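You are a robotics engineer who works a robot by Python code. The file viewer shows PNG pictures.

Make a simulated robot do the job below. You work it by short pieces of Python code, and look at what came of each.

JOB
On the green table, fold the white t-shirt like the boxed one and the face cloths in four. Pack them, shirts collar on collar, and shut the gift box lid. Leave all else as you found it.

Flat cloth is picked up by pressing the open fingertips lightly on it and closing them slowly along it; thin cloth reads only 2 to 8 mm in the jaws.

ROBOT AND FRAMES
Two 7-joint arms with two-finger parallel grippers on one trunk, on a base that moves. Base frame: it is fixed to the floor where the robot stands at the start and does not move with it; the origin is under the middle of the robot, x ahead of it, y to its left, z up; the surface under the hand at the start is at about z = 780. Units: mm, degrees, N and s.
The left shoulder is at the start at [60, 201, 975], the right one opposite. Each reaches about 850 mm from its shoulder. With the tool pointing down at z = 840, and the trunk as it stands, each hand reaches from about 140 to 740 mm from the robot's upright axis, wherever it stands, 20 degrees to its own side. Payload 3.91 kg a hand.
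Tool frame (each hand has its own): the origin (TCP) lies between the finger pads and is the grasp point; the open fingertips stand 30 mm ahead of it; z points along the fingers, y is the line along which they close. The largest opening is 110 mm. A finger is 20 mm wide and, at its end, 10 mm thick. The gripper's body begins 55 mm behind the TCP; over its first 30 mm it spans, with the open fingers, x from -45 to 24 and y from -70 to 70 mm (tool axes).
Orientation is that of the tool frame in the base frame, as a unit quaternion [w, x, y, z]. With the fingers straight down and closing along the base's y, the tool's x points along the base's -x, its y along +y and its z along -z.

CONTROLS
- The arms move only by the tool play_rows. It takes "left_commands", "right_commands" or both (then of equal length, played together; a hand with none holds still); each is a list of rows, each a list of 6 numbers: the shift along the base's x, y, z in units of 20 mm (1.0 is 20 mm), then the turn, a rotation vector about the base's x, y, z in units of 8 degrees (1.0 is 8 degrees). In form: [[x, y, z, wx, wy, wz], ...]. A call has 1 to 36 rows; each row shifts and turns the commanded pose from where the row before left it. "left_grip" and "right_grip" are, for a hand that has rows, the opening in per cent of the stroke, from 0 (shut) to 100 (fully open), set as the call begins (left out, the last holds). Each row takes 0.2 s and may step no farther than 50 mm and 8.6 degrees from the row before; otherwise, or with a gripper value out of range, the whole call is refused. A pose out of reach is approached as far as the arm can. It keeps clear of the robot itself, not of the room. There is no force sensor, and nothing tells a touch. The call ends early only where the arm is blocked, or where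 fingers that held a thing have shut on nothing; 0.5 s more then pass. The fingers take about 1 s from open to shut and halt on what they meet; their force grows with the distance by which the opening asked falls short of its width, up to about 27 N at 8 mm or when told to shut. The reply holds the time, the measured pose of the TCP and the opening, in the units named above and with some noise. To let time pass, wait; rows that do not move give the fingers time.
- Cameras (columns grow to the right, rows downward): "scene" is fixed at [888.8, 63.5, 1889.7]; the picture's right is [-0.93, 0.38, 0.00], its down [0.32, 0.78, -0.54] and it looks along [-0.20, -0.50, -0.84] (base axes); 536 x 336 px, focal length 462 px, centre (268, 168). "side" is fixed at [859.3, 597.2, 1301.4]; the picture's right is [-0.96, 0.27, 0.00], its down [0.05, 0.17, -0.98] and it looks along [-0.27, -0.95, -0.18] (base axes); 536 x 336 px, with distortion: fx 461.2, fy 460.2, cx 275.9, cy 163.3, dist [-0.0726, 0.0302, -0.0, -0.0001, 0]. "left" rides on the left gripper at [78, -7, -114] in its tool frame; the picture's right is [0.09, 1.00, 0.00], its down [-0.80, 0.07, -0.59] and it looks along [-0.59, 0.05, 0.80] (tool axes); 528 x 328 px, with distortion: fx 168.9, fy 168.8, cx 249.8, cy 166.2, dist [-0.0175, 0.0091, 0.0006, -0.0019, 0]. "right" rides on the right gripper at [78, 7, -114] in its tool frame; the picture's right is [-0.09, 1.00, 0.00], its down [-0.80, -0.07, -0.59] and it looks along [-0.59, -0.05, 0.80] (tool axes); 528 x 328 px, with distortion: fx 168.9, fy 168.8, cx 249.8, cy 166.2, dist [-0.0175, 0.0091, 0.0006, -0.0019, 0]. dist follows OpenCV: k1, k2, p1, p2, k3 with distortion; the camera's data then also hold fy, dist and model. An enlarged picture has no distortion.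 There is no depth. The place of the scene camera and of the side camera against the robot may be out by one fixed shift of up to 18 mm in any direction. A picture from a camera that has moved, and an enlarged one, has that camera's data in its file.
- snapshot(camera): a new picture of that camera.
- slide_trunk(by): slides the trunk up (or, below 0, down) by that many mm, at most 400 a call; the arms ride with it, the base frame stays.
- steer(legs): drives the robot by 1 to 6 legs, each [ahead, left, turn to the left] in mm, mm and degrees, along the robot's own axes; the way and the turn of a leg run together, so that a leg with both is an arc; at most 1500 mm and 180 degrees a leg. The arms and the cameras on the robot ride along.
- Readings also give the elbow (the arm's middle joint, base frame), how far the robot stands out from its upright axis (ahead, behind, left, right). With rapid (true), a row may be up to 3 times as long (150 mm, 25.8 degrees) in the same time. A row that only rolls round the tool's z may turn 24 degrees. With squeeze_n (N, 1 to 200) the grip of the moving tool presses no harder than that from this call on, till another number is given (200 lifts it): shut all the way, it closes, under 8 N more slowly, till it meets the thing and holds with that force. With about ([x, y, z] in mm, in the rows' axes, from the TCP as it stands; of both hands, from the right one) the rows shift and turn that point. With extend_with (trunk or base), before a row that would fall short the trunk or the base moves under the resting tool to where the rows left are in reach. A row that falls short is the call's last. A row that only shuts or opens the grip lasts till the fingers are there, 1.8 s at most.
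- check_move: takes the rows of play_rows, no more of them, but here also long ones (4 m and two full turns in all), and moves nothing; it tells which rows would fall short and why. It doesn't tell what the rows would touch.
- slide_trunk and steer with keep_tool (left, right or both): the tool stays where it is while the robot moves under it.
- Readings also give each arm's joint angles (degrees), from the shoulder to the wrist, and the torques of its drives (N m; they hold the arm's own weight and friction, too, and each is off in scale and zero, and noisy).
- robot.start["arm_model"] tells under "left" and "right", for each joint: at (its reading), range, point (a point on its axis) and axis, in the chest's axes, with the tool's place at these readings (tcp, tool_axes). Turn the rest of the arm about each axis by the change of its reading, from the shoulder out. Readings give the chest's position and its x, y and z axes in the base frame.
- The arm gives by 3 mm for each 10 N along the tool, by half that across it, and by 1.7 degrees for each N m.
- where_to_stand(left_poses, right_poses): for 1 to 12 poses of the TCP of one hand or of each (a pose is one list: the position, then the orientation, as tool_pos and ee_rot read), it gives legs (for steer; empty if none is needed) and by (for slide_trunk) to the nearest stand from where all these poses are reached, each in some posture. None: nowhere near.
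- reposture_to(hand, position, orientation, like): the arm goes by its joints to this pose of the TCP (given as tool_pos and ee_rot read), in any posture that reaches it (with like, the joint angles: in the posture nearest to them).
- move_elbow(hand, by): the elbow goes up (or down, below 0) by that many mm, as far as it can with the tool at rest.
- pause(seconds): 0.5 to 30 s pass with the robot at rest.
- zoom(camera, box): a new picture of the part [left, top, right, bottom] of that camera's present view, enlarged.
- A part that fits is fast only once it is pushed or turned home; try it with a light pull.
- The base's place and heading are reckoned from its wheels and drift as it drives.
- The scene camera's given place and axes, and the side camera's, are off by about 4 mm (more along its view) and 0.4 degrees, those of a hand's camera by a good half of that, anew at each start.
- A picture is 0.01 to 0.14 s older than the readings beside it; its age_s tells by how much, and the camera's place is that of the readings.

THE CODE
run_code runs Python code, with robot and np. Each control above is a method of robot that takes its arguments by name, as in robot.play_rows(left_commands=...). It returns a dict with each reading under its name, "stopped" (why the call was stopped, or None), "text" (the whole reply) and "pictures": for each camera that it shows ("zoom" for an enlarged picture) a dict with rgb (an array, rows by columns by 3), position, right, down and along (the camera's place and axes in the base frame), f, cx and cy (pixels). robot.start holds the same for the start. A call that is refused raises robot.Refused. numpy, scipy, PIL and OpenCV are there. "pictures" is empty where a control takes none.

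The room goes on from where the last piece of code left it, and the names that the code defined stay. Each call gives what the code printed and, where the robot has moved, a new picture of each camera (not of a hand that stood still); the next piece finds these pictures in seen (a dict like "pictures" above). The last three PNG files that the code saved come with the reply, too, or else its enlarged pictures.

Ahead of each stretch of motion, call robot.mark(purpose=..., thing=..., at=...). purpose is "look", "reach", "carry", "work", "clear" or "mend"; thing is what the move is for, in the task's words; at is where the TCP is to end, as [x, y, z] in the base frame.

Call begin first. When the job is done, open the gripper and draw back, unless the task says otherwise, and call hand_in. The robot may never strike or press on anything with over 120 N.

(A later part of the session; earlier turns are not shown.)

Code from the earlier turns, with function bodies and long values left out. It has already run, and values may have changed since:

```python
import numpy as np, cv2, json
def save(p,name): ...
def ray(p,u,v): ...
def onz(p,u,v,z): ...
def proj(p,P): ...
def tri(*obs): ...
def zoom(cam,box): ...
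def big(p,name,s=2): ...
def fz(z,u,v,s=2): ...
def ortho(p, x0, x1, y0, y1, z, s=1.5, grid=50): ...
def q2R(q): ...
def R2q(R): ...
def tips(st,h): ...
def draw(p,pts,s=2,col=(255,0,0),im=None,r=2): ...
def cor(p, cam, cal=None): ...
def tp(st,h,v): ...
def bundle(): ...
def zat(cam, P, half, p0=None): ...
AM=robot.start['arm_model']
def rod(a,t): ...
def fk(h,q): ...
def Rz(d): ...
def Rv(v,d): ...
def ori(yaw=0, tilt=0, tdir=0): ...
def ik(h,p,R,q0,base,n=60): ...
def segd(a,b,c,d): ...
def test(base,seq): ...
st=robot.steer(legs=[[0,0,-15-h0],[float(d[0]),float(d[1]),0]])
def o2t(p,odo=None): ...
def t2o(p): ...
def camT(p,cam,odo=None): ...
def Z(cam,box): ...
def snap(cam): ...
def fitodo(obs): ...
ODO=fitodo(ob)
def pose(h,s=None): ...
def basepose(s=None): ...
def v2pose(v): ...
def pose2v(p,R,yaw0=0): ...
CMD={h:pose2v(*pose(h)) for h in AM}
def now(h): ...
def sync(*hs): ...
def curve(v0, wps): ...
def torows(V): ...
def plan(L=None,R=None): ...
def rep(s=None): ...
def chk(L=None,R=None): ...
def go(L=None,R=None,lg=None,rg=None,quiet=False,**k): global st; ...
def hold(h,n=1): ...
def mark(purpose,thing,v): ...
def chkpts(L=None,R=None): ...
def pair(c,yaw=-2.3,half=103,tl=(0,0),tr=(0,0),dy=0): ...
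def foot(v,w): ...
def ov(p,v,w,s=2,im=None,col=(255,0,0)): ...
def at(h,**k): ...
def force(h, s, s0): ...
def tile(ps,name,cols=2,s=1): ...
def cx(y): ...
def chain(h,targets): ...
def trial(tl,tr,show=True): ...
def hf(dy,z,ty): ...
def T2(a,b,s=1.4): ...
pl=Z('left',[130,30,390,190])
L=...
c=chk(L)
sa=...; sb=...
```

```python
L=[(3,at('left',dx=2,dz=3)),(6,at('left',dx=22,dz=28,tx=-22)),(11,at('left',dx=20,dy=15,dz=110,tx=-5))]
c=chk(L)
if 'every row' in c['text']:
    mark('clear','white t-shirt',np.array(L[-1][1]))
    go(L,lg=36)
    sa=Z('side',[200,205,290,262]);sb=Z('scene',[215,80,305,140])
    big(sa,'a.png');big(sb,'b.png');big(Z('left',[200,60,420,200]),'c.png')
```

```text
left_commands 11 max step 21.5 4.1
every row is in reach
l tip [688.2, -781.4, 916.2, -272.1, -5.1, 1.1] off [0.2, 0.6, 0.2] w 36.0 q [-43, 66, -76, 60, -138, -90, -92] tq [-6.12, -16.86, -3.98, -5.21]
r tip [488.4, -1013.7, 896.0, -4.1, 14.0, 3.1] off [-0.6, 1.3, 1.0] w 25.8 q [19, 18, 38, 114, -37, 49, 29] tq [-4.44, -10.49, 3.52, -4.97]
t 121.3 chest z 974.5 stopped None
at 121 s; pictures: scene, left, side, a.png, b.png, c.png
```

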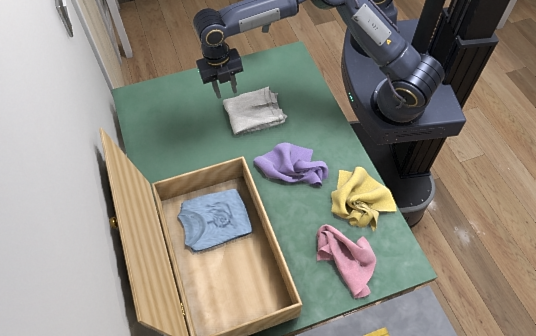

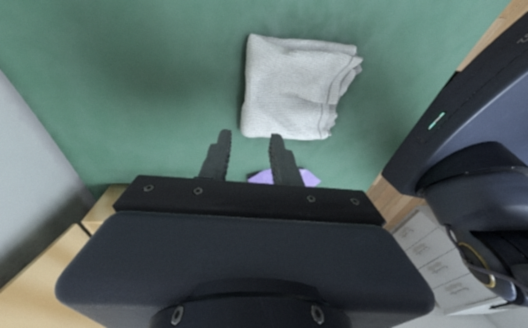

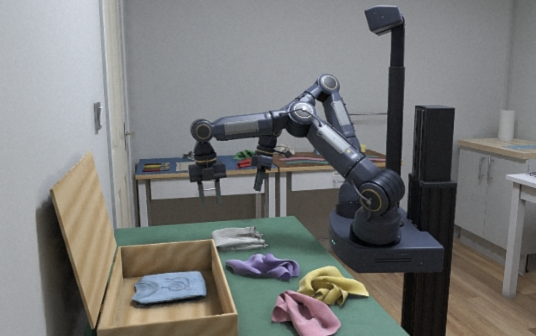

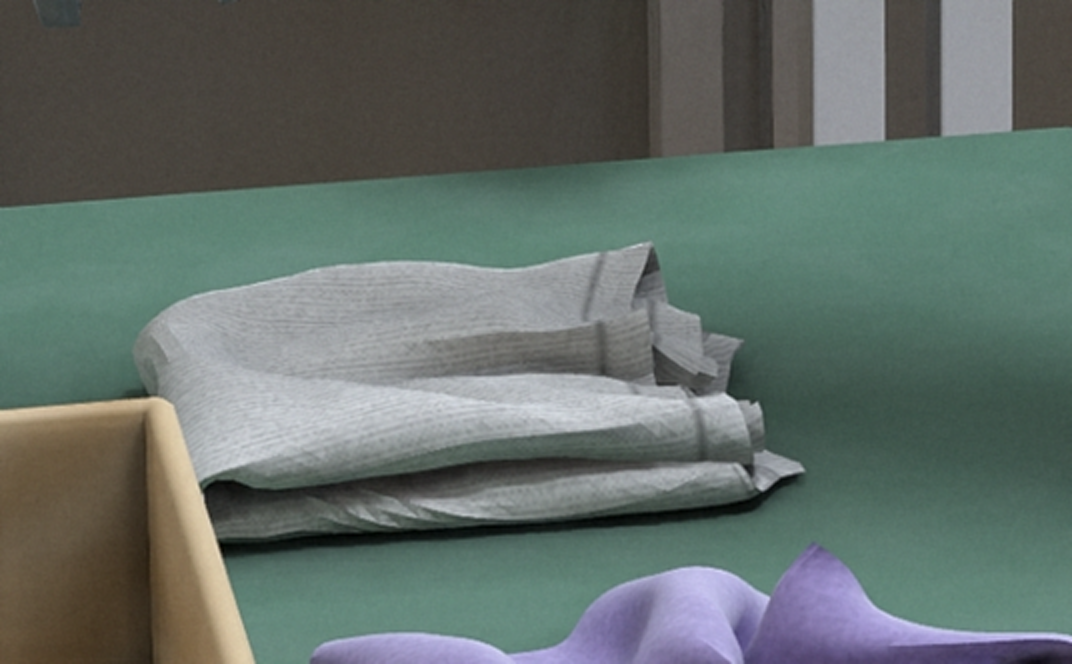

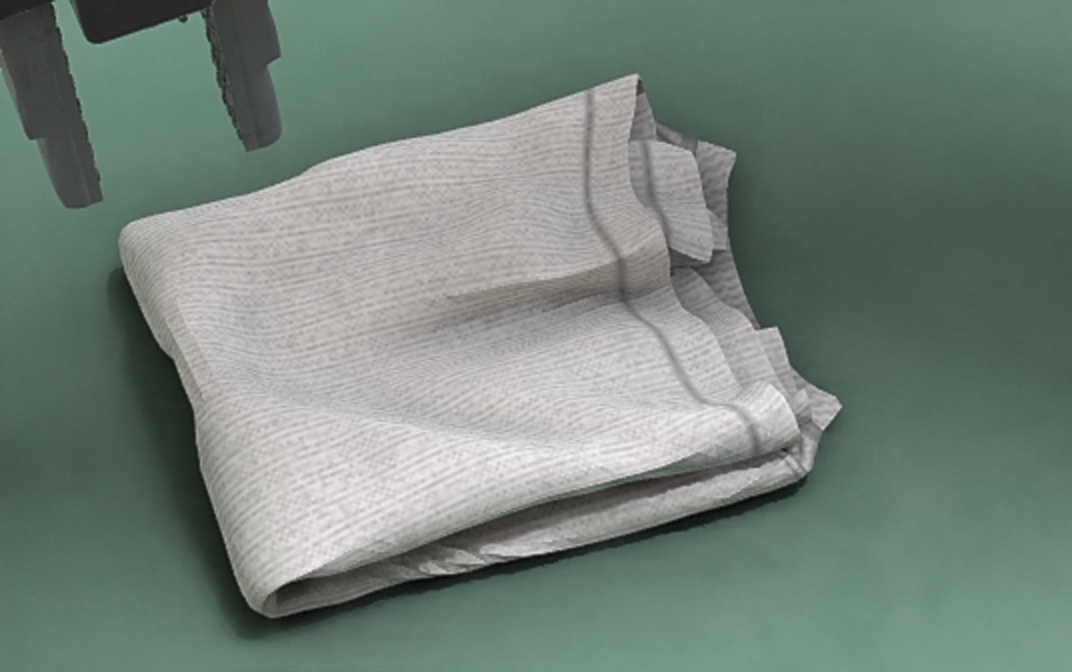

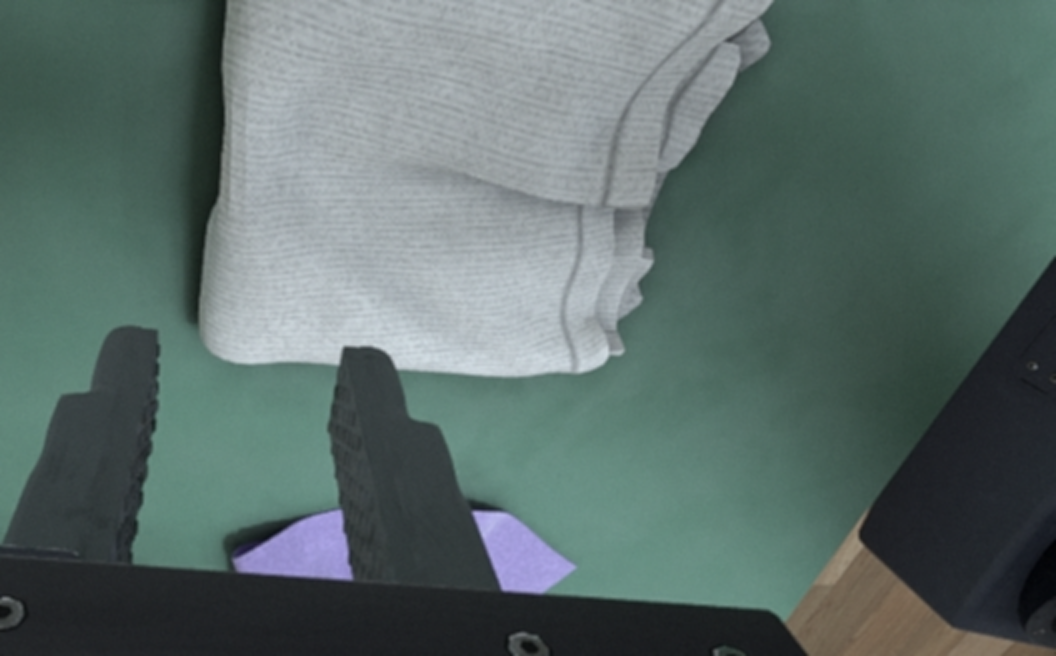

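```python
pl=Z('left',[200,10,420,150]);big(pl,'a.png')
for n,a,b in[('hem R top',(652,243),(638,75)),('collar R',(743,339),(736,154)),('collar L',(804,470),(841,406)),('hem L',(730,395),(773,383)),('shoulder L',(755,490),(806,474)),('hem mid',(648,312),(664,248)),('flap L',(760,404),(777,328)),('fold R',(138,345),(122,235)),('flapR',(712,378),(710,262))]:
    X,e=tri(fz(sa,*a),fz(sb,*b));print(n,X.round(),e)
tile([ortho(sb,470,720,-900,-690,795,s=3),ortho(pl,470,720,-900,-690,795,s=3)],'b.png')
big(Z('right',[270,70,480,200]),'c.png')
```

```text
hem R top [ 535. -850.  812.] [0.1, 0.1]
collar R [ 512. -834.  785.] [0.1, 0.1]
collar L [ 518. -744.  778.] [0.1, 0.1]
hem L [ 540. -740.  804.] [0.4, 0.4]
shoulder L [ 537. -723.  782.] [0.1, 0.1]
hem mid [ 552. -788.  812.] [0.8, 0.8]
flap L [ 525. -768.  790.] [1.6, 1.6]
fold R [ 683. -869.  789.] [0.1, 0.1]
flapR [ 532. -799.  787.] [2.1, 2.1]
at 121 s; pictures: a.png, b.png, c.png
```

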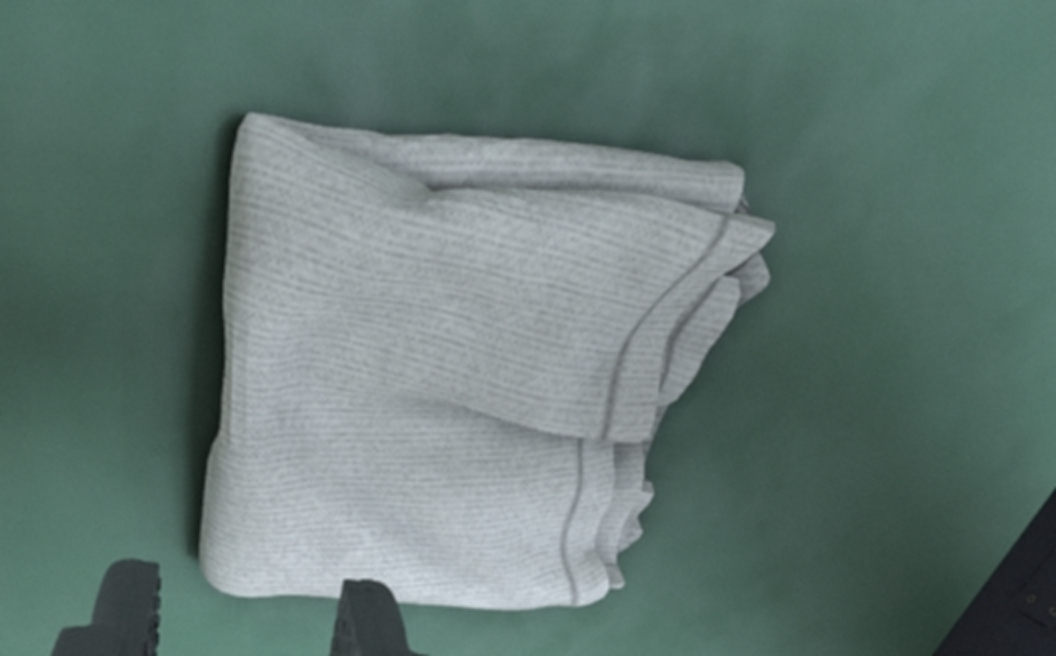

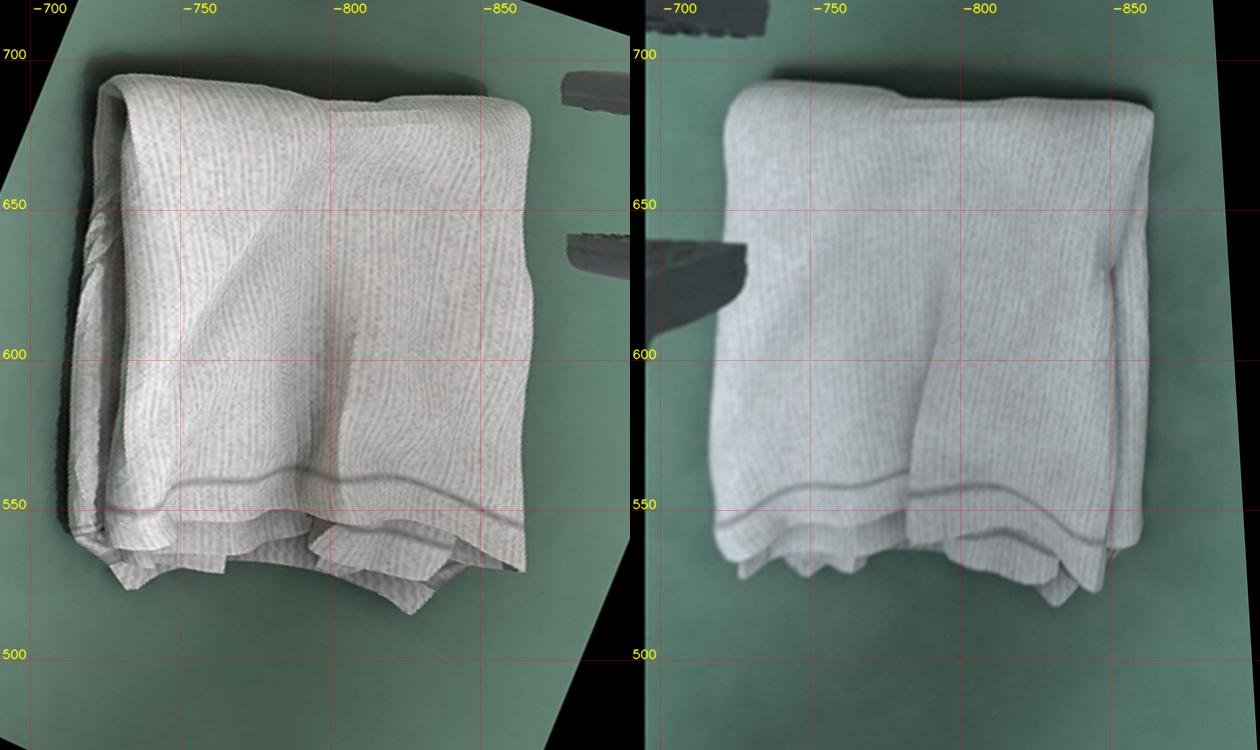

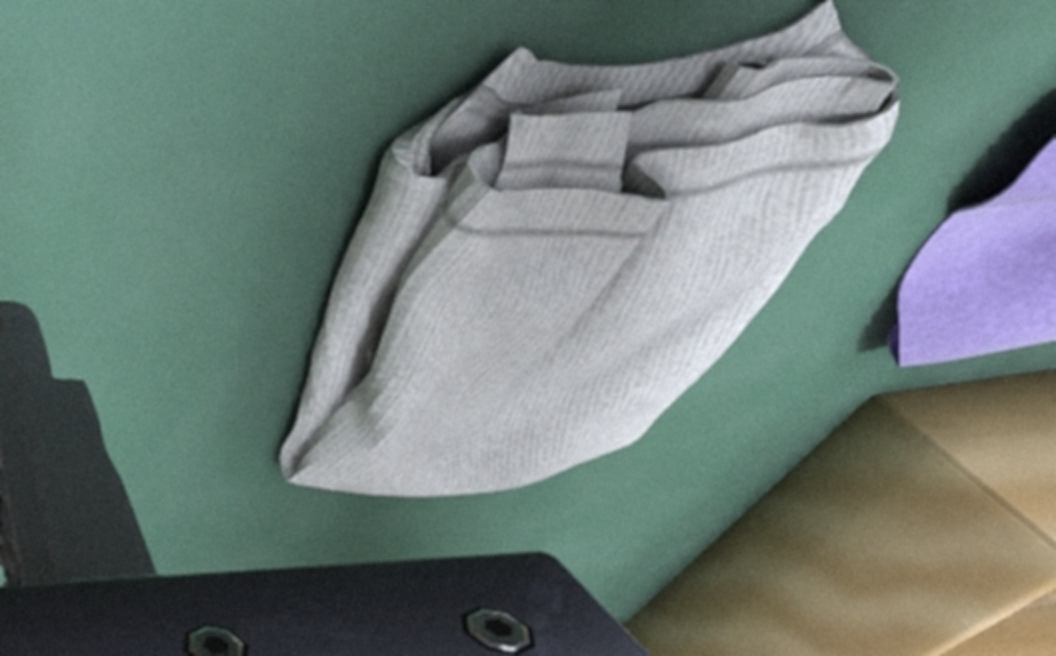

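```python
qn={'left':np.array([-10,40,-5,100,-15,45,-70.]),'right':np.array([10,40,30,115,-40,40,-20.])}
q0=dict(qn)
pk=(np.array([541,-738,794,-91.5,22,-8.]),np.array([540,-841,794,88.5,22,8.]))
test(basepose(),[('pick',v2pose(pk[0]),v2pose(pk[1])),('top',v2pose(np.array([600,-738,1060,-91.5,10,-8.])),v2pose(np.array([600,-841,1060,88.5,10,8.])))])
for base in([185,-520,-2.3,974],[185,-560,2,974],[250,-540,-2.3,1094],[240,-590,0,1094]):
    print(base)
    test(base,[('over',v2pose(np.array([740,-430,1060,-93,10,-8.])),v2pose(np.array([735,-533,1060,87,10,8.]))),
      ('end',v2pose(np.array([880,-437,835,-93,8,-8.])),v2pose(np.array([874,-540,835,87,8,8.]))),
      ('brush',v2pose(np.array([905,-437,870,-93,15,-8.])),v2pose(np.array([899,-540,870,87,15,8.])))])
ch=Z('side',[320,190,460,290]);big(ch,'a.png');big(Z('scene',[335,10,485,160]),'b.png')
```

```text
pick: l err 0 q [-47, 33, -39, 130, -32, 5, -33] r err 0 q [-15, 43, 20, 114, -72, 29, -12] gap 111
top: l err 0 q [-37, 15, -21, 84, -12, 75, -60] r err 0 q [-16, 41, 40, 63, -37, 87, -53] gap 111
[185, -520, -2.3, 974]
over: l err 0 q [-20, 30, -1, 64, -15, 81, -71] r err 0 q [-13, 44, 41, 55, -42, 90, -46] gap 111
end: l err 0 q [-9, 64, -2, 41, -13, 68, -80] r err 0 q [-10, 77, 35, 28, -48, 79, -62] gap 111
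brush: l err 0 q [-10, 62, -2, 40, -14, 65, -80] r err 0 q [-12, 75, 34, 27, -50, 75, -62] gap 111
[185, -560, 2, 974]
over: l err 0 q [-19, 32, 0, 61, -14, 83, -76] r err 0 q [-13, 44, 39, 55, -42, 90, -42] gap 111
end: l err 0 q [-9, 67, 0, 35, -13, 72, -84] r err 0 q [-9, 75, 34, 31, -48, 77, -57] gap 111
brush: l err 0 q [-10, 65, -1, 34, -14, 68, -84] r err 0 q [-10, 73, 33, 30, -50, 74, -57] gap 111
[250, -540, -2.3, 1094]
over: l err 0 q [-18, 21, -3, 97, -16, 56, -69] r err 0 q [-8, 40, 39, 87, -43, 67, -32] gap 111
end: l err 0 q [-5, 61, -3, 69, -15, 43, -78] r err 0 q [-4, 75, 29, 58, -52, 56, -46] gap 111
brush: l err 0 q [-7, 58, -4, 70, -16, 38, -77] r err 0 q [-5, 71, 29, 60, -55, 52, -44] gap 111
[240, -590, 0, 1094]
over: l err 0 q [-12, 22, -2, 94, -15, 58, -77] r err 0 q [-13, 44, 37, 81, -44, 68, -28] gap 111
end: l err 0 q [-2, 63, -2, 65, -14, 46, -84] r err 0 q [-8, 78, 29, 52, -52, 58, -44] gap 111
brush: l err 0 q [-3, 59, -3, 66, -15, 41, -84] r err 0 q [-9, 75, 28, 53, -54, 55, -42] gap 111
at 121 s; pictures: a.png, b.png
```

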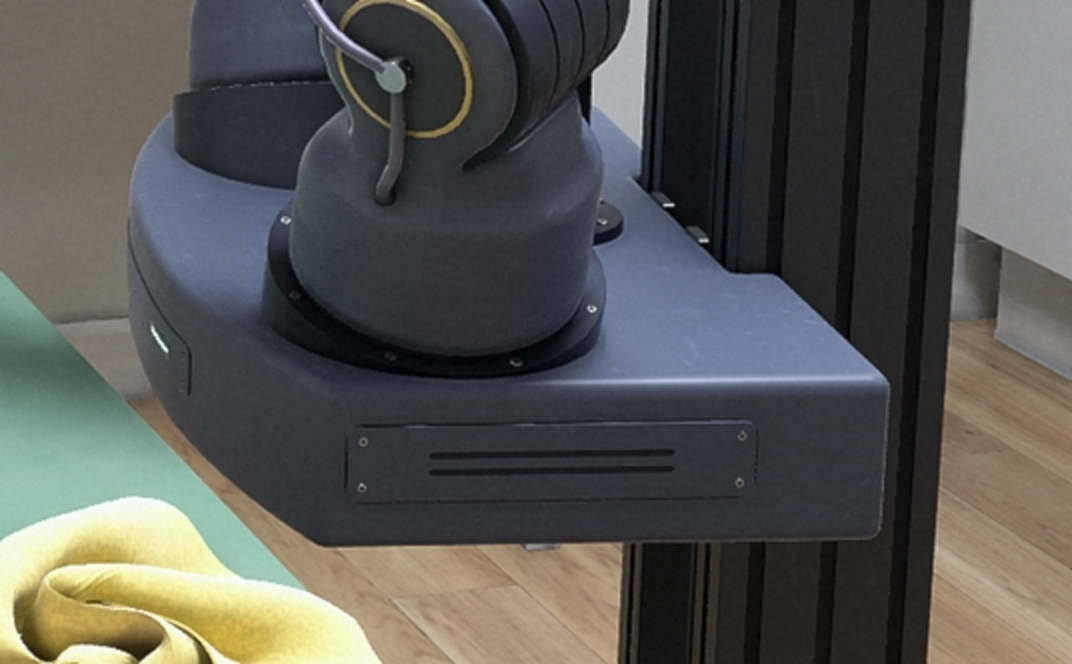

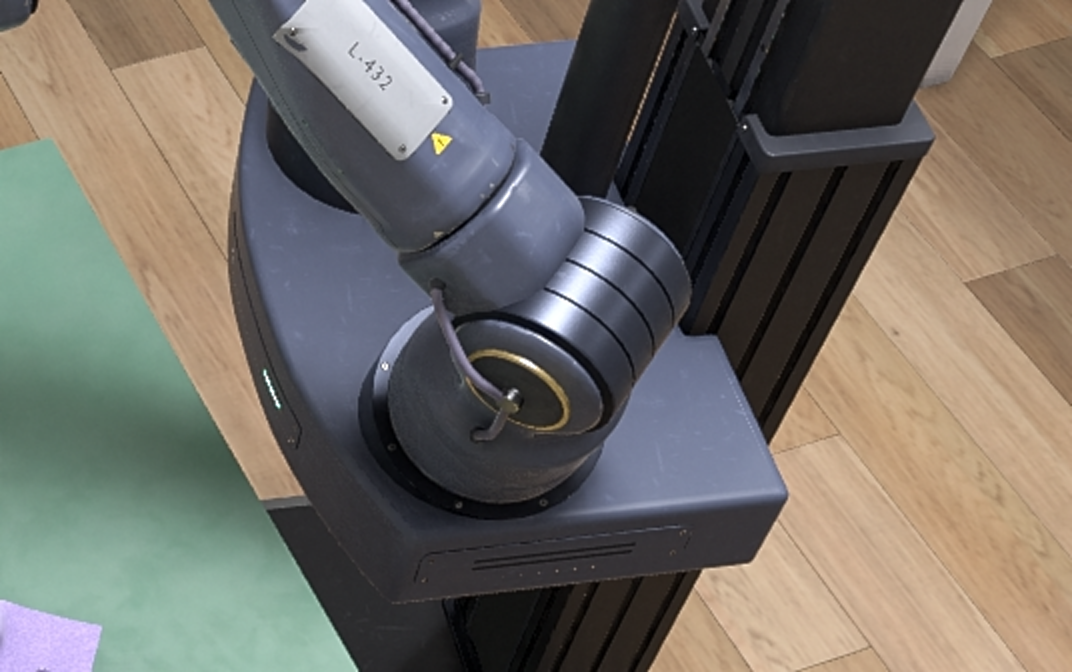

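```python
sc2=Z('scene',[335,10,485,160]);b=basepose()
def inrob(X): return (Rz(b[2]).T@(X-np.array([b[0],b[1],0]))).round()
for n,a,c_ in[('led',(160,338),(271,388)),('front bottom L',(322,546),(392,601)),('rear bottom L',(878,538),(752,563)),('rear top L',(886,380),(786,492)),('screw',(190,390),(294,441))]:
    X,e=tri(fz(ch,*a),fz(sc2,*c_));print(n,inrob(X),e)
print([inrob(onz(*fz(sc2,u,v),790)).tolist() for u,v in[(250,90),(235,180),(229,280),(245,370),(290,460)]])
print([inrob(onz(*fz(sc2,u,v),740)).tolist() for u,v in[(229,280),(245,370),(290,460),(340,540)]])
```

```text
led [178.  57. 765.] [0.7, 0.7]
front bottom L [127. 225. 726.] [0.2, 0.2]
rear bottom L [-130.  228.  728.] [0.0, 0.0]
rear top L [-129.  224.  803.] [0.9, 0.9]
screw [169.  97. 752.] [0.7, 0.7]
[[134.0, -224.0, 790.0], [168.0, -128.0, 790.0], [194.0, -27.0, 790.0], [202.0, 59.0, 790.0], [189.0, 143.0, 790.0]]
[[177.0, -74.0, 740.0], [185.0, 16.0, 740.0], [172.0, 104.0, 740.0], [154.0, 179.0, 740.0]]
at 121 s; pictures: 243_zoom.png
```

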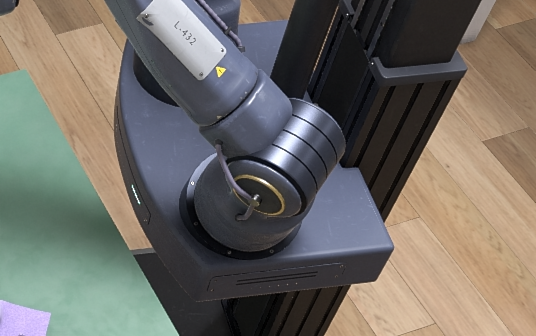

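```python
q0=dict(qn)
for base in([150,-500,-2.3,974],[150,-530,0,974]):
    print(base)
    test(base,[('over',v2pose(np.array([740,-430,1060,-93,10,-8.])),v2pose(np.array([735,-533,1060,87,10,8.]))),
      ('end',v2pose(np.array([880,-437,835,-93,14,-8.])),v2pose(np.array([874,-540,835,87,14,8.]))),
      ('brush',v2pose(np.array([905,-437,870,-93,21,-8.])),v2pose(np.array([899,-540,870,87,21,8.])))])
def sols(h,v,base=None,n=120):
    base=base or basepose();m=AM[h];rs=np.random.RandomState(0);out=[]
    for i in range(n):
        q,e,pts=ik(h,*v2pose(np.array(v,float)),m['lo']+(m['hi']-m['lo'])*(.15+.7*rs.rand(7)),base,n=80)
        if e<1 and pts[3][2]>1000 and q[1]>0: out.append((q,pts[3]))
    return sorted(out,key=lambda a:a[1][1])
pre=np.array([541,-738,880,-91.5,18,-8.])
for q,el in sols('left',pre): print(q.round().astype(int).tolist(),el.round().tolist())
```

```text
[150, -500, -2.3, 974]
over: l err 0 q [-21, 38, -1, 52, -15, 85, -72] r err 0 q [-13, 49, 39, 45, -43, 93, -52] gap 111
end: l err 0 q [-10, 69, -1, 34, -15, 66, -79] r err 0 q [-9, 78, 35, 24, -50, 74, -65] gap 111
brush: l err 0 q [-11, 67, -2, 33, -16, 62, -79] r err 0 q [-11, 77, 34, 22, -52, 71, -66] gap 111
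[150, -530, 0, 974]
over: l err 0 q [-20, 38, 0, 51, -14, 86, -75] r err 0 q [-14, 49, 38, 45, -44, 93, -50] gap 111
end: l err 0 q [-10, 70, -1, 32, -14, 67, -82] r err 0 q [-10, 78, 34, 25, -50, 74, -62] gap 111
brush: l err 0 q [-11, 68, -1, 30, -15, 63, -82] r err 0 q [-11, 76, 33, 23, -52, 70, -63] gap 111
[-71, 98, -118, 123, -93, -93, 49] [241.0, -911.0, 1041.0]
[-74, 90, -112, 123, -98, -83, 50] [224.0, -899.0, 1089.0]
[-80, 70, -100, 123, 71, 62, -125] [202.0, -842.0, 1190.0]
[-81, 60, -93, 123, -118, -51, 61] [201.0, -797.0, 1235.0]
[-81, 59, -93, 123, -118, -51, 61] [202.0, -794.0, 1237.0]
[-81, 54, -90, 123, -124, -46, 65] [205.0, -769.0, 1255.0]
[-81, 48, -86, 123, -130, -41, 70] [210.0, -742.0, 1272.0]
[-81, 47, -85, 123, -132, -40, 72] [211.0, -735.0, 1275.0]
[-80, 43, -82, 123, 42, 37, -103] [217.0, -713.0, 1286.0]
[-75, 30, -69, 123, -163, -30, 99] [241.0, -645.0, 1305.0]
[-75, 30, -69, 123, -163, -30, 99] [241.0, -645.0, 1305.0]
[-75, 30, -69, 123, -163, -30, 99] [241.0, -644.0, 1305.0]
[-75, 30, -69, 123, -163, -30, 99] [241.0, -644.0, 1305.0]
[-75, 30, -69, 123, -163, -30, 99] [241.0, -644.0, 1305.0]
[-72, 27, -65, 123, 9, 29, -74] [248.0, -627.0, 1308.0]
[-64, 21, -52, 123, -8, 29, -59] [266.0, -590.0, 1308.0]
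[-63, 21, -52, 123, -9, 29, -58] [266.0, -589.0, 1308.0]
[-59, 19, -46, 123, -14, 29, -53] [273.0, -576.0, 1307.0]
[-58, 19, -45, 123, -15, 30, -52] [274.0, -575.0, 1307.0]
[-56, 19, -43, 123, 163, -30, 130] [277.0, -570.0, 1306.0]
[-54, 18, -40, 123, -19, 30, -49] [279.0, -566.0, 1306.0]
[-54, 18, -40, 123, 161, -30, 132] [279.0, -566.0, 1306.0]
[-51, 17, -36, 123, 158, -31, 134] [283.0, -559.0, 1305.0]
[-49, 17, -34, 123, -23, 31, -44] [285.0, -556.0, 1304.0]
[-44, 16, -29, 123, -26, 31, -42] [289.0, -549.0, 1302.0]
[-40, 15, -24, 123, -29, 32, -39] [293.0, -542.0, 1301.0]
[-38, 15, -22, 123, -30, 32, -39] [294.0, -540.0, 1300.0]
[-38, 15, -21, 123, -30, 32, -38] [295.0, -539.0, 1300.0]
[-37, 15, -20, 123, -31, 33, -38] [296.0, -538.0, 1299.0]
[-35, 15, -19, 123, -31, 33, -37] [297.0, -536.0, 1299.0]
[-34, 15, -17, 123, 148, -33, 143] [298.0, -535.0, 1298.0]
[-32, 15, -15, 123, -33, 33, -36] [299.0, -532.0, 1298.0]
[-30, 15, -13, 123, -34, 34, -35] [301.0, -530.0, 1297.0]
[-30, 15, -12, 123, -34, 34, -35] [301.0, -529.0, 1297.0]
[-30, 15, -12, 123, -34, 34, -35] [301.0, -529.0, 1297.0]
[-25, 14, -7, 123, -36, 34, -33] [305.0, -523.0, 1294.0]
[-22, 14, -3, 123, -38, 35, -32] [308.0, -519.0, 1293.0]
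[-21, 14, -2, 123, -38, 35, -31] [308.0, -519.0, 1293.0]
[-19, 14, 0, 123, -39, 35, -31] [310.0, -516.0, 1292.0]
[-19, 14, 0, 123, -39, 35, -31] [310.0, -516.0, 1292.0]
[-14, 14, 6, 123, 139, -36, 151] [314.0, -511.0, 1289.0]
[-13, 14, 7, 123, -41, 37, -29] [315.0, -510.0, 1289.0]
[-13, 14, 7, 123, -42, 37, -28] [315.0, -509.0, 1288.0]
[-9, 15, 12, 123, 137, -37, 153] [318.0, -505.0, 1286.0]
[-8, 15, 12, 123, 137, -37, 153] [319.0, -504.0, 1286.0]
[-6, 15, 15, 123, -44, 38, -26] [321.0, -501.0, 1285.0]
[4, 16, 26, 123, -48, 40, -23] [329.0, -490.0, 1278.0]
[6, 16, 28, 123, 131, -40, 158] [331.0, -488.0, 1277.0]
[8, 16, 31, 123, 130, -41, 158] [334.0, -485.0, 1275.0]
[9, 16, 32, 123, 130, -41, 159] [335.0, -483.0, 1274.0]
[12, 17, 35, 123, 129, -42, 160] [338.0, -479.0, 1271.0]
[15, 18, 39, 123, -53, 43, -19] [342.0, -475.0, 1268.0]
[17, 18, 41, 123, -54, 44, -18] [344.0, -472.0, 1266.0]
[17, 18, 42, 123, -54, 44, -18] [345.0, -471.0, 1265.0]
[18, 19, 43, 123, 126, -44, 162] [346.0, -469.0, 1264.0]
[24, 21, 50, 123, 123, -47, 165] [355.0, -460.0, 1256.0]
[28, 23, 56, 123, -60, 49, -13] [365.0, -449.0, 1246.0]
[32, 26, 62, 123, 117, -53, 169] [376.0, -439.0, 1234.0]
[34, 27, 65, 123, 115, -54, 170] [382.0, -433.0, 1227.0]
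[36, 29, 68, 123, 114, -56, 171] [389.0, -428.0, 1218.0]
[36, 29, 68, 123, 114, -56, 171] [389.0, -428.0, 1218.0]
[36, 29, 68, 123, 114, -56, 171] [390.0, -427.0, 1218.0]
[41, 38, 78, 123, -73, 65, -5] [418.0, -408.0, 1179.0]
[42, 69, 99, 123, -90, 99, 0] [499.0, -408.0, 1014.0]
[43, 56, 91, 123, -83, 85, -1] [472.0, -394.0, 1084.0]
[43, 56, 91, 123, -83, 84, -1] [470.0, -394.0, 1088.0]
at 121 s; pictures: none, as the robot has not moved
```

```python
def jpath(h,qa,qb,n=11):
    b=basepose();B=Rz(b[2]);c=np.array([b[0],b[1],b[3]])
    for s in np.linspace(0,1,n):
        q=np.array(qa)*(1-s)+np.array(qb)*s;t,R,pts,ax=fk(h,q)
        print('%.1f'%s,'tip',(B@(t+30*R[:,2])+c).round().tolist(),'wrist',(B@pts[5]+c).round().tolist(),'elbow',(B@pts[3]+c).round().tolist())
pre=np.array([545,-738,885,-91.5,18,-8.])
qb,e,_=ik('left',*v2pose(pre),[10,17,33,123,-50,41,-21],basepose());print(qb.round(),e)
jpath('left',st['left_joint angles'],qb)
```

```text
[ 10.  16.  33. 122. -49.  42. -22.] 0.23903458077183326
0.0 tip [685.0, -782.0, 918.0] wrist [705.0, -786.0, 1152.0] elbow [394.0, -782.0, 1176.0]
0.1 tip [711.0, -810.0, 888.0] wrist [713.0, -743.0, 1113.0] elbow [411.0, -749.0, 1190.0]
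0.2 tip [735.0, -835.0, 880.0] wrist [709.0, -713.0, 1079.0] elbow [423.0, -713.0, 1203.0]
0.3 tip [758.0, -848.0, 886.0] wrist [696.0, -695.0, 1054.0] elbow [429.0, -677.0, 1215.0]
0.4 tip [775.0, -846.0, 896.0] wrist [676.0, -688.0, 1039.0] elbow [430.0, -641.0, 1226.0]
0.5 tip [779.0, -834.0, 904.0] wrist [652.0, -687.0, 1035.0] elbow [426.0, -607.0, 1235.0]
0.6 tip [766.0, -818.0, 906.0] wrist [623.0, -691.0, 1042.0] elbow [416.0, -574.0, 1244.0]
0.7 tip [735.0, -800.0, 902.0] wrist [591.0, -695.0, 1055.0] elbow [402.0, -544.0, 1252.0]
0.8 tip [686.0, -783.0, 896.0] wrist [555.0, -700.0, 1073.0] elbow [383.0, -519.0, 1260.0]
0.9 tip [621.0, -764.0, 890.0] wrist [515.0, -704.0, 1091.0] elbow [360.0, -497.0, 1267.0]
1.0 tip [545.0, -738.0, 885.0] wrist [472.0, -706.0, 1106.0] elbow [335.0, -481.0, 1273.0]
at 121 s; pictures: none, as the robot has not moved
```

```python
def repo(h,v,like):
    global st
    p,R=v2pose(np.array(v,float))
    st=robot.reposture_to(hand=h,position=[float(a) for a in t2o(p)],orientation=R2q(Rz(-ODO[2])@R),like=[float(a) for a in like])
    CMD[h]=np.array(v,float); rep()
gL=np.array([541,-738,832,-91.5,22,-8.]);gR=np.array([540,-841,835,88.5,22,8.])
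mark('reach','white t-shirt',gL)
repo('left',pre,qb)
L=[(8,gL)];R=[(7,[520,-920,885,42,18,6]),(14,gR)]
c=chk(L,R)
if 'every row' in c['text']:
    go(L,R,lg=60,rg=60)
    tile([ov(Z(h,[120,40,390,208]),np.r_[now(h)[:2],793,now(h)[3:]],60,s=1) for h in('left','right')],'a.png',s=1.4)
    big(Z('side',[200,180,330,262]),'b.png')
```

```text
l tip [544.3, -737.2, 885.6, -91.5, 17.8, -8.0] off [-0.7, 0.8, 0.6] w 36.0 q [9, 16, 32, 122, -48, 42, -23] tq [-3.93, -8.97, 2.18, -5.48]
r tip [488.4, -1013.2, 896.1, -4.1, 14.0, 3.0] off [-0.6, 1.8, 1.1] w 25.8 q [19, 18, 38, 114, -37, 49, 29] tq [-4.48, -11.3, 3.52, -4.83]
t 125.0 chest z 974.1 stopped None
left_commands 14 max step 8.7 0.6
right_commands 14 max step 16.7 8.2
every row is in reach
l tip [541.0, -737.2, 832.5, -91.8, 22.0, -8.0] off [0.0, 0.8, 0.5] w 59.8 q [3, 22, 23, 129, -72, 33, 0] tq [-3.8, -9.94, 2.22, -4.14]
r tip [539.2, -839.9, 835.7, 88.5, 22.1, 8.1] off [-0.8, 1.1, 0.7] w 59.8 q [0, 43, 42, 113, -74, 44, -14] tq [-5.47, -14.4, 4.85, -3.52]
t 129.2 chest z 974.2 stopped None
at 129 s; pictures: scene, right, left, side, a.png, b.png
```

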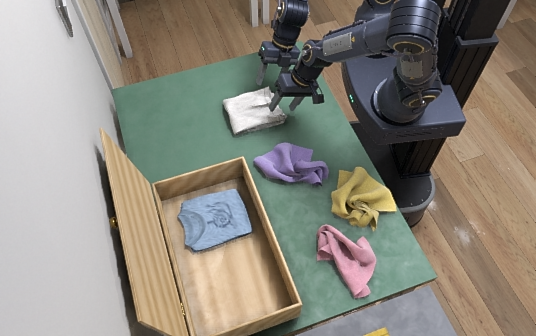

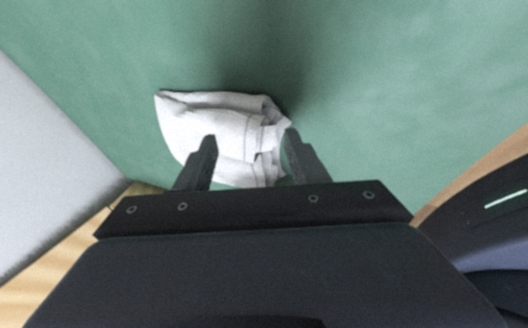

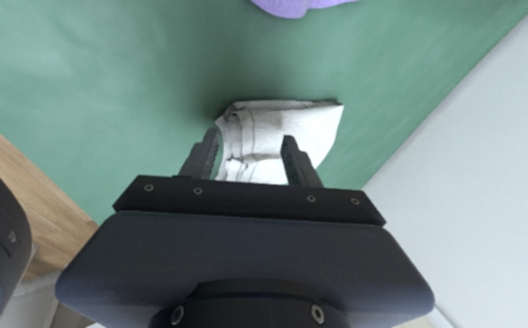

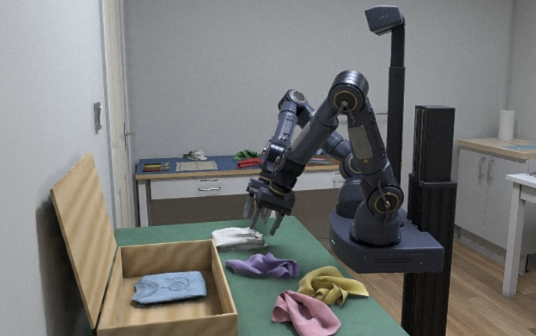

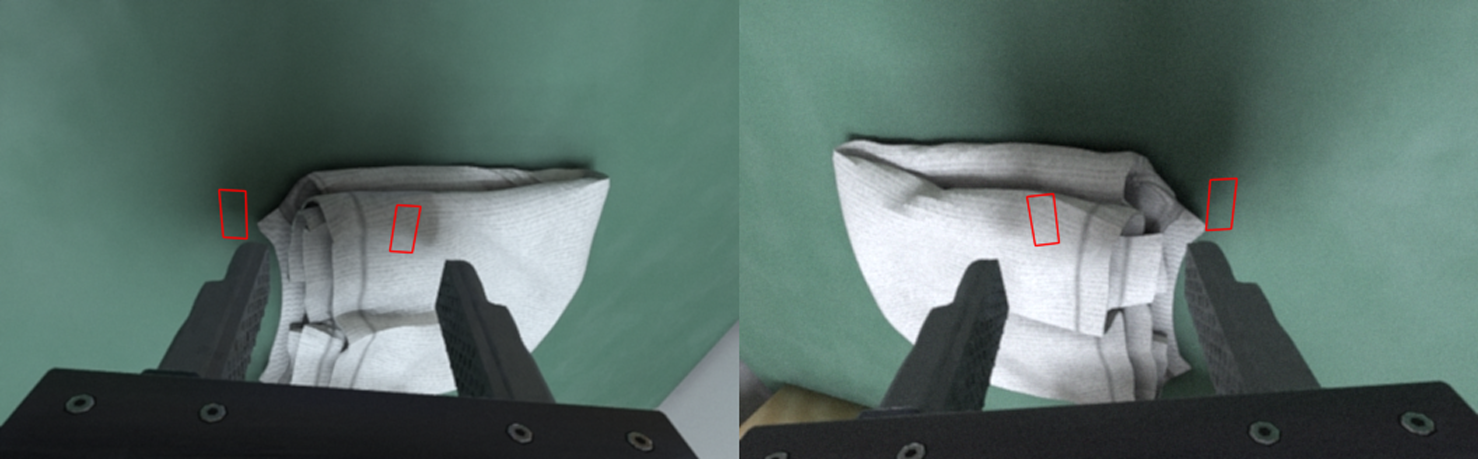

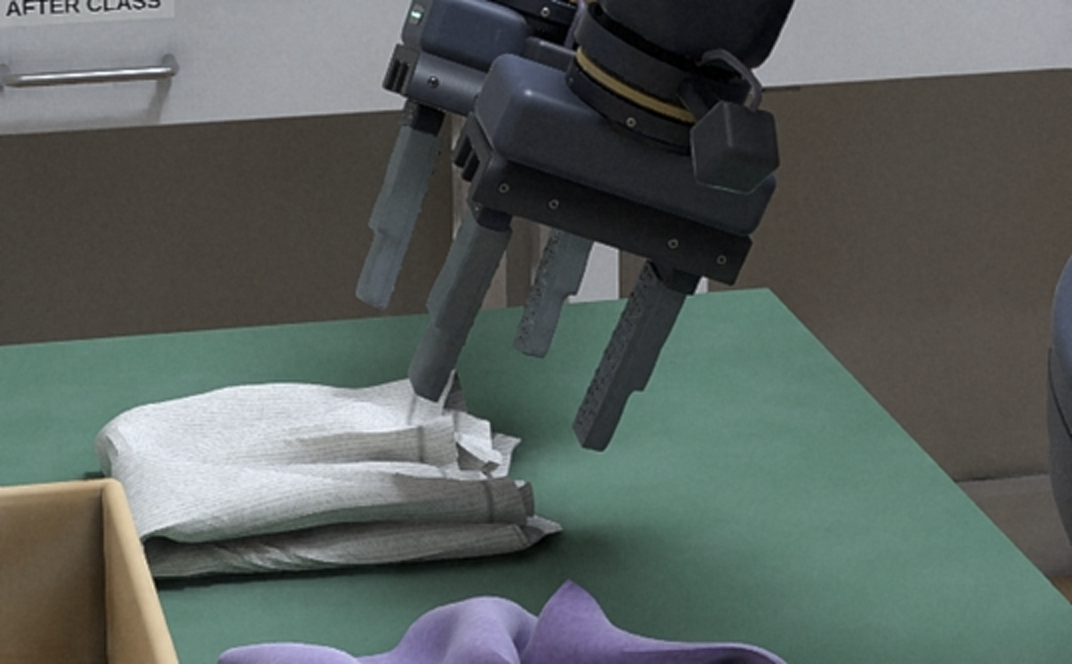

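```python
s0=st
L=[(3,at('left',dx=3,dy=-3,z=808)),(6,at('left',dx=3,dy=-3,z=790.5))];R=[(3,at('right',dy=3,z=808)),(6,at('right',dy=3,z=790.5))]
c=chk(L,R)
if 'every row' in c['text']:
    mark('reach','white t-shirt',L[-1][1])
    go(L,R)
    print(force('left',st,s0),force('right',st,s0))
    tile([Z('left',[170,80,340,186]),Z('right',[170,80,340,186])],'a.png',s=1.4)
    big(Z('side',[215,212,290,259]),'b.png')
```

```text
left_commands 6 max step 9.4 0.0
right_commands 6 max step 10.5 0.0
every row is in reach
l tip [543.6, -740.5, 795.8, -91.8, 21.9, -7.9] off [-0.4, 0.5, 5.3] w 58.1 q [1, 29, 18, 130, -86, 30, 13] tq [-2.61, -4.05, 0.71, 0.45]
r tip [538.9, -836.9, 795.7, 88.5, 22.1, 8.0] off [-1.1, 1.1, 5.2] w 59.2 q [-2, 49, 38, 114, -83, 41, -6] tq [-5.32, -9.61, 3.16, -1.31]
t 130.8 chest z 975.2 stopped None
[ 3.1  1.  15.1] [-0.3 -3.1 11.5]
at 131 s; pictures: scene, right, left, side, a.png, b.png
```

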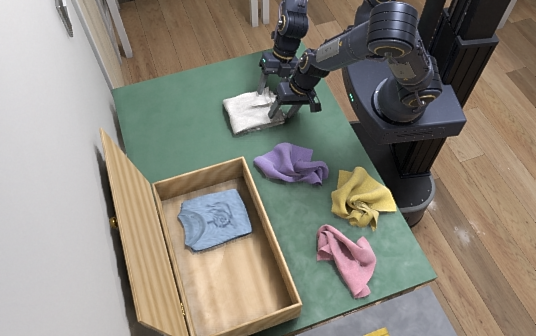

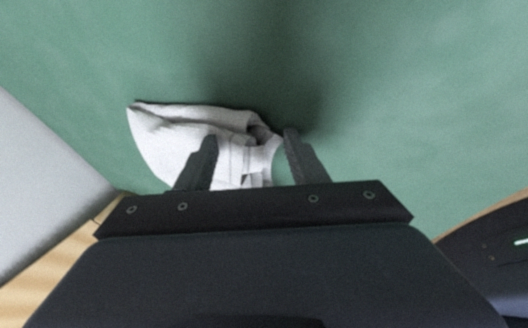

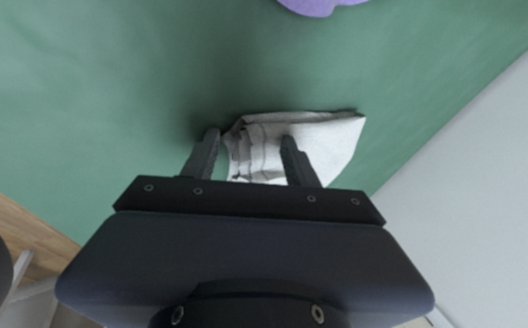

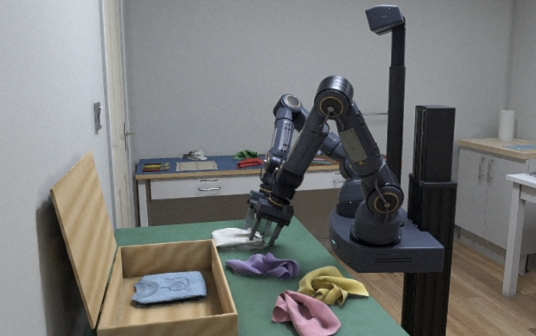

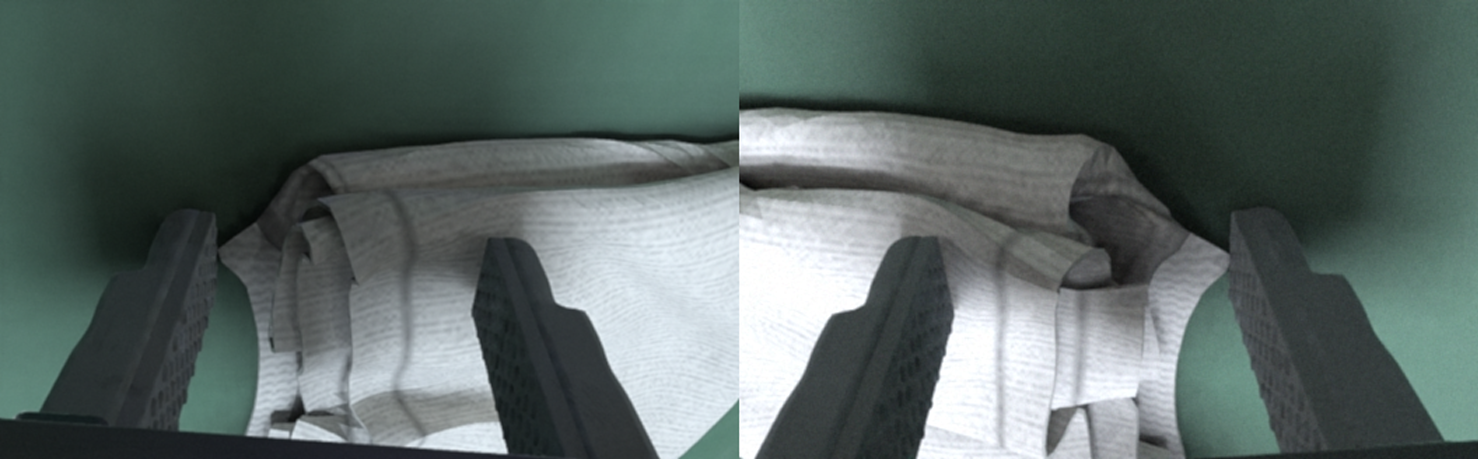

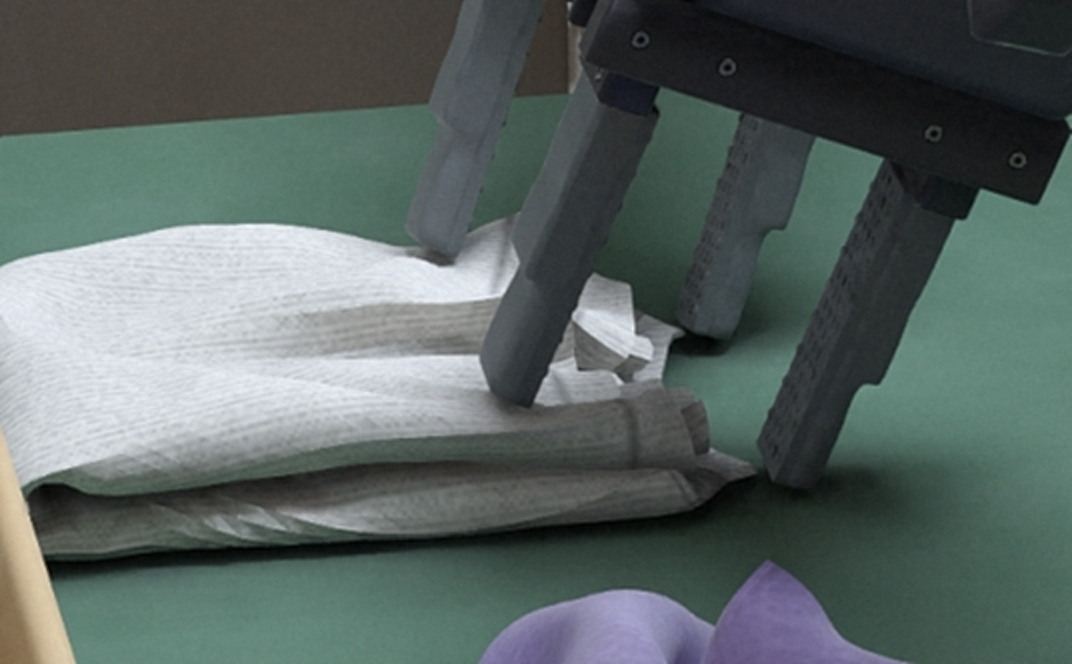

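```python
TZ=779.8
L=[(3,at('left',dx=1,z=786,tx=12))];R=[(3,at('right',dx=1,z=786,tx=12))]
mark('reach','white t-shirt',L[-1][1])
go(L,R)
print(force('left',st,s0),force('right',st,s0))
a,b=Z('left',[170,80,340,186]),Z('right',[170,80,340,186])
big(Z('side',[215,212,290,259]),'b.png')
go([(3,at('left',dz=-.5)),(10,at('left',dz=.5))],[(3,at('right',dz=-.5)),(10,at('right',dz=.5))],lg=0,rg=0,squeeze_n=7.8)
print(force('left',st,s0),force('right',st,s0))
tile([a,b,Z('left',[170,80,340,186]),Z('right',[170,80,340,186])],'a.png',s=1.4)
big(Z('side',[215,212,290,259]),'c.png')
```

```text
l tip [545.7, -740.9, 789.2, -91.6, 11.7, -8.1] off [0.7, 0.1, 3.2] w 58.8 q [8, 31, 24, 122, -62, 34, -14] tq [-3.36, -7.42, 1.61, -0.08]
r tip [540.3, -836.5, 789.2, 88.4, 12.2, 8.1] off [-0.7, 1.5, 3.2] w 59.5 q [1, 53, 42, 106, -68, 49, -22] tq [-5.6, -13.94, 3.9, -1.38]
t 131.9 chest z 974.5 stopped None
[ 6.5 -1.3  3.9] [ 4.9  1.6 -0.2]
l tip [544.9, -740.0, 788.2, -91.4, 11.8, -8.2] off [-0.1, 1.0, 1.7] w 5.1 q [8, 31, 24, 123, -62, 33, -13] tq [-3.43, -9.94, 2.09, -2.47]
r tip [540.0, -836.8, 788.9, 88.4, 12.0, 8.3] off [-1.0, 1.2, 2.4] w 8.5 q [1, 53, 42, 106, -68, 49, -23] tq [-6.04, -15.25, 4.54, -2.88]
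t 139.9 chest z 974.5 stopped None
[ 3.6 -2.1 -1.7] [ 2.5  1.3 -2.6]
at 140 s; pictures: scene, right, left, side, b.png, a.png, c.png
```

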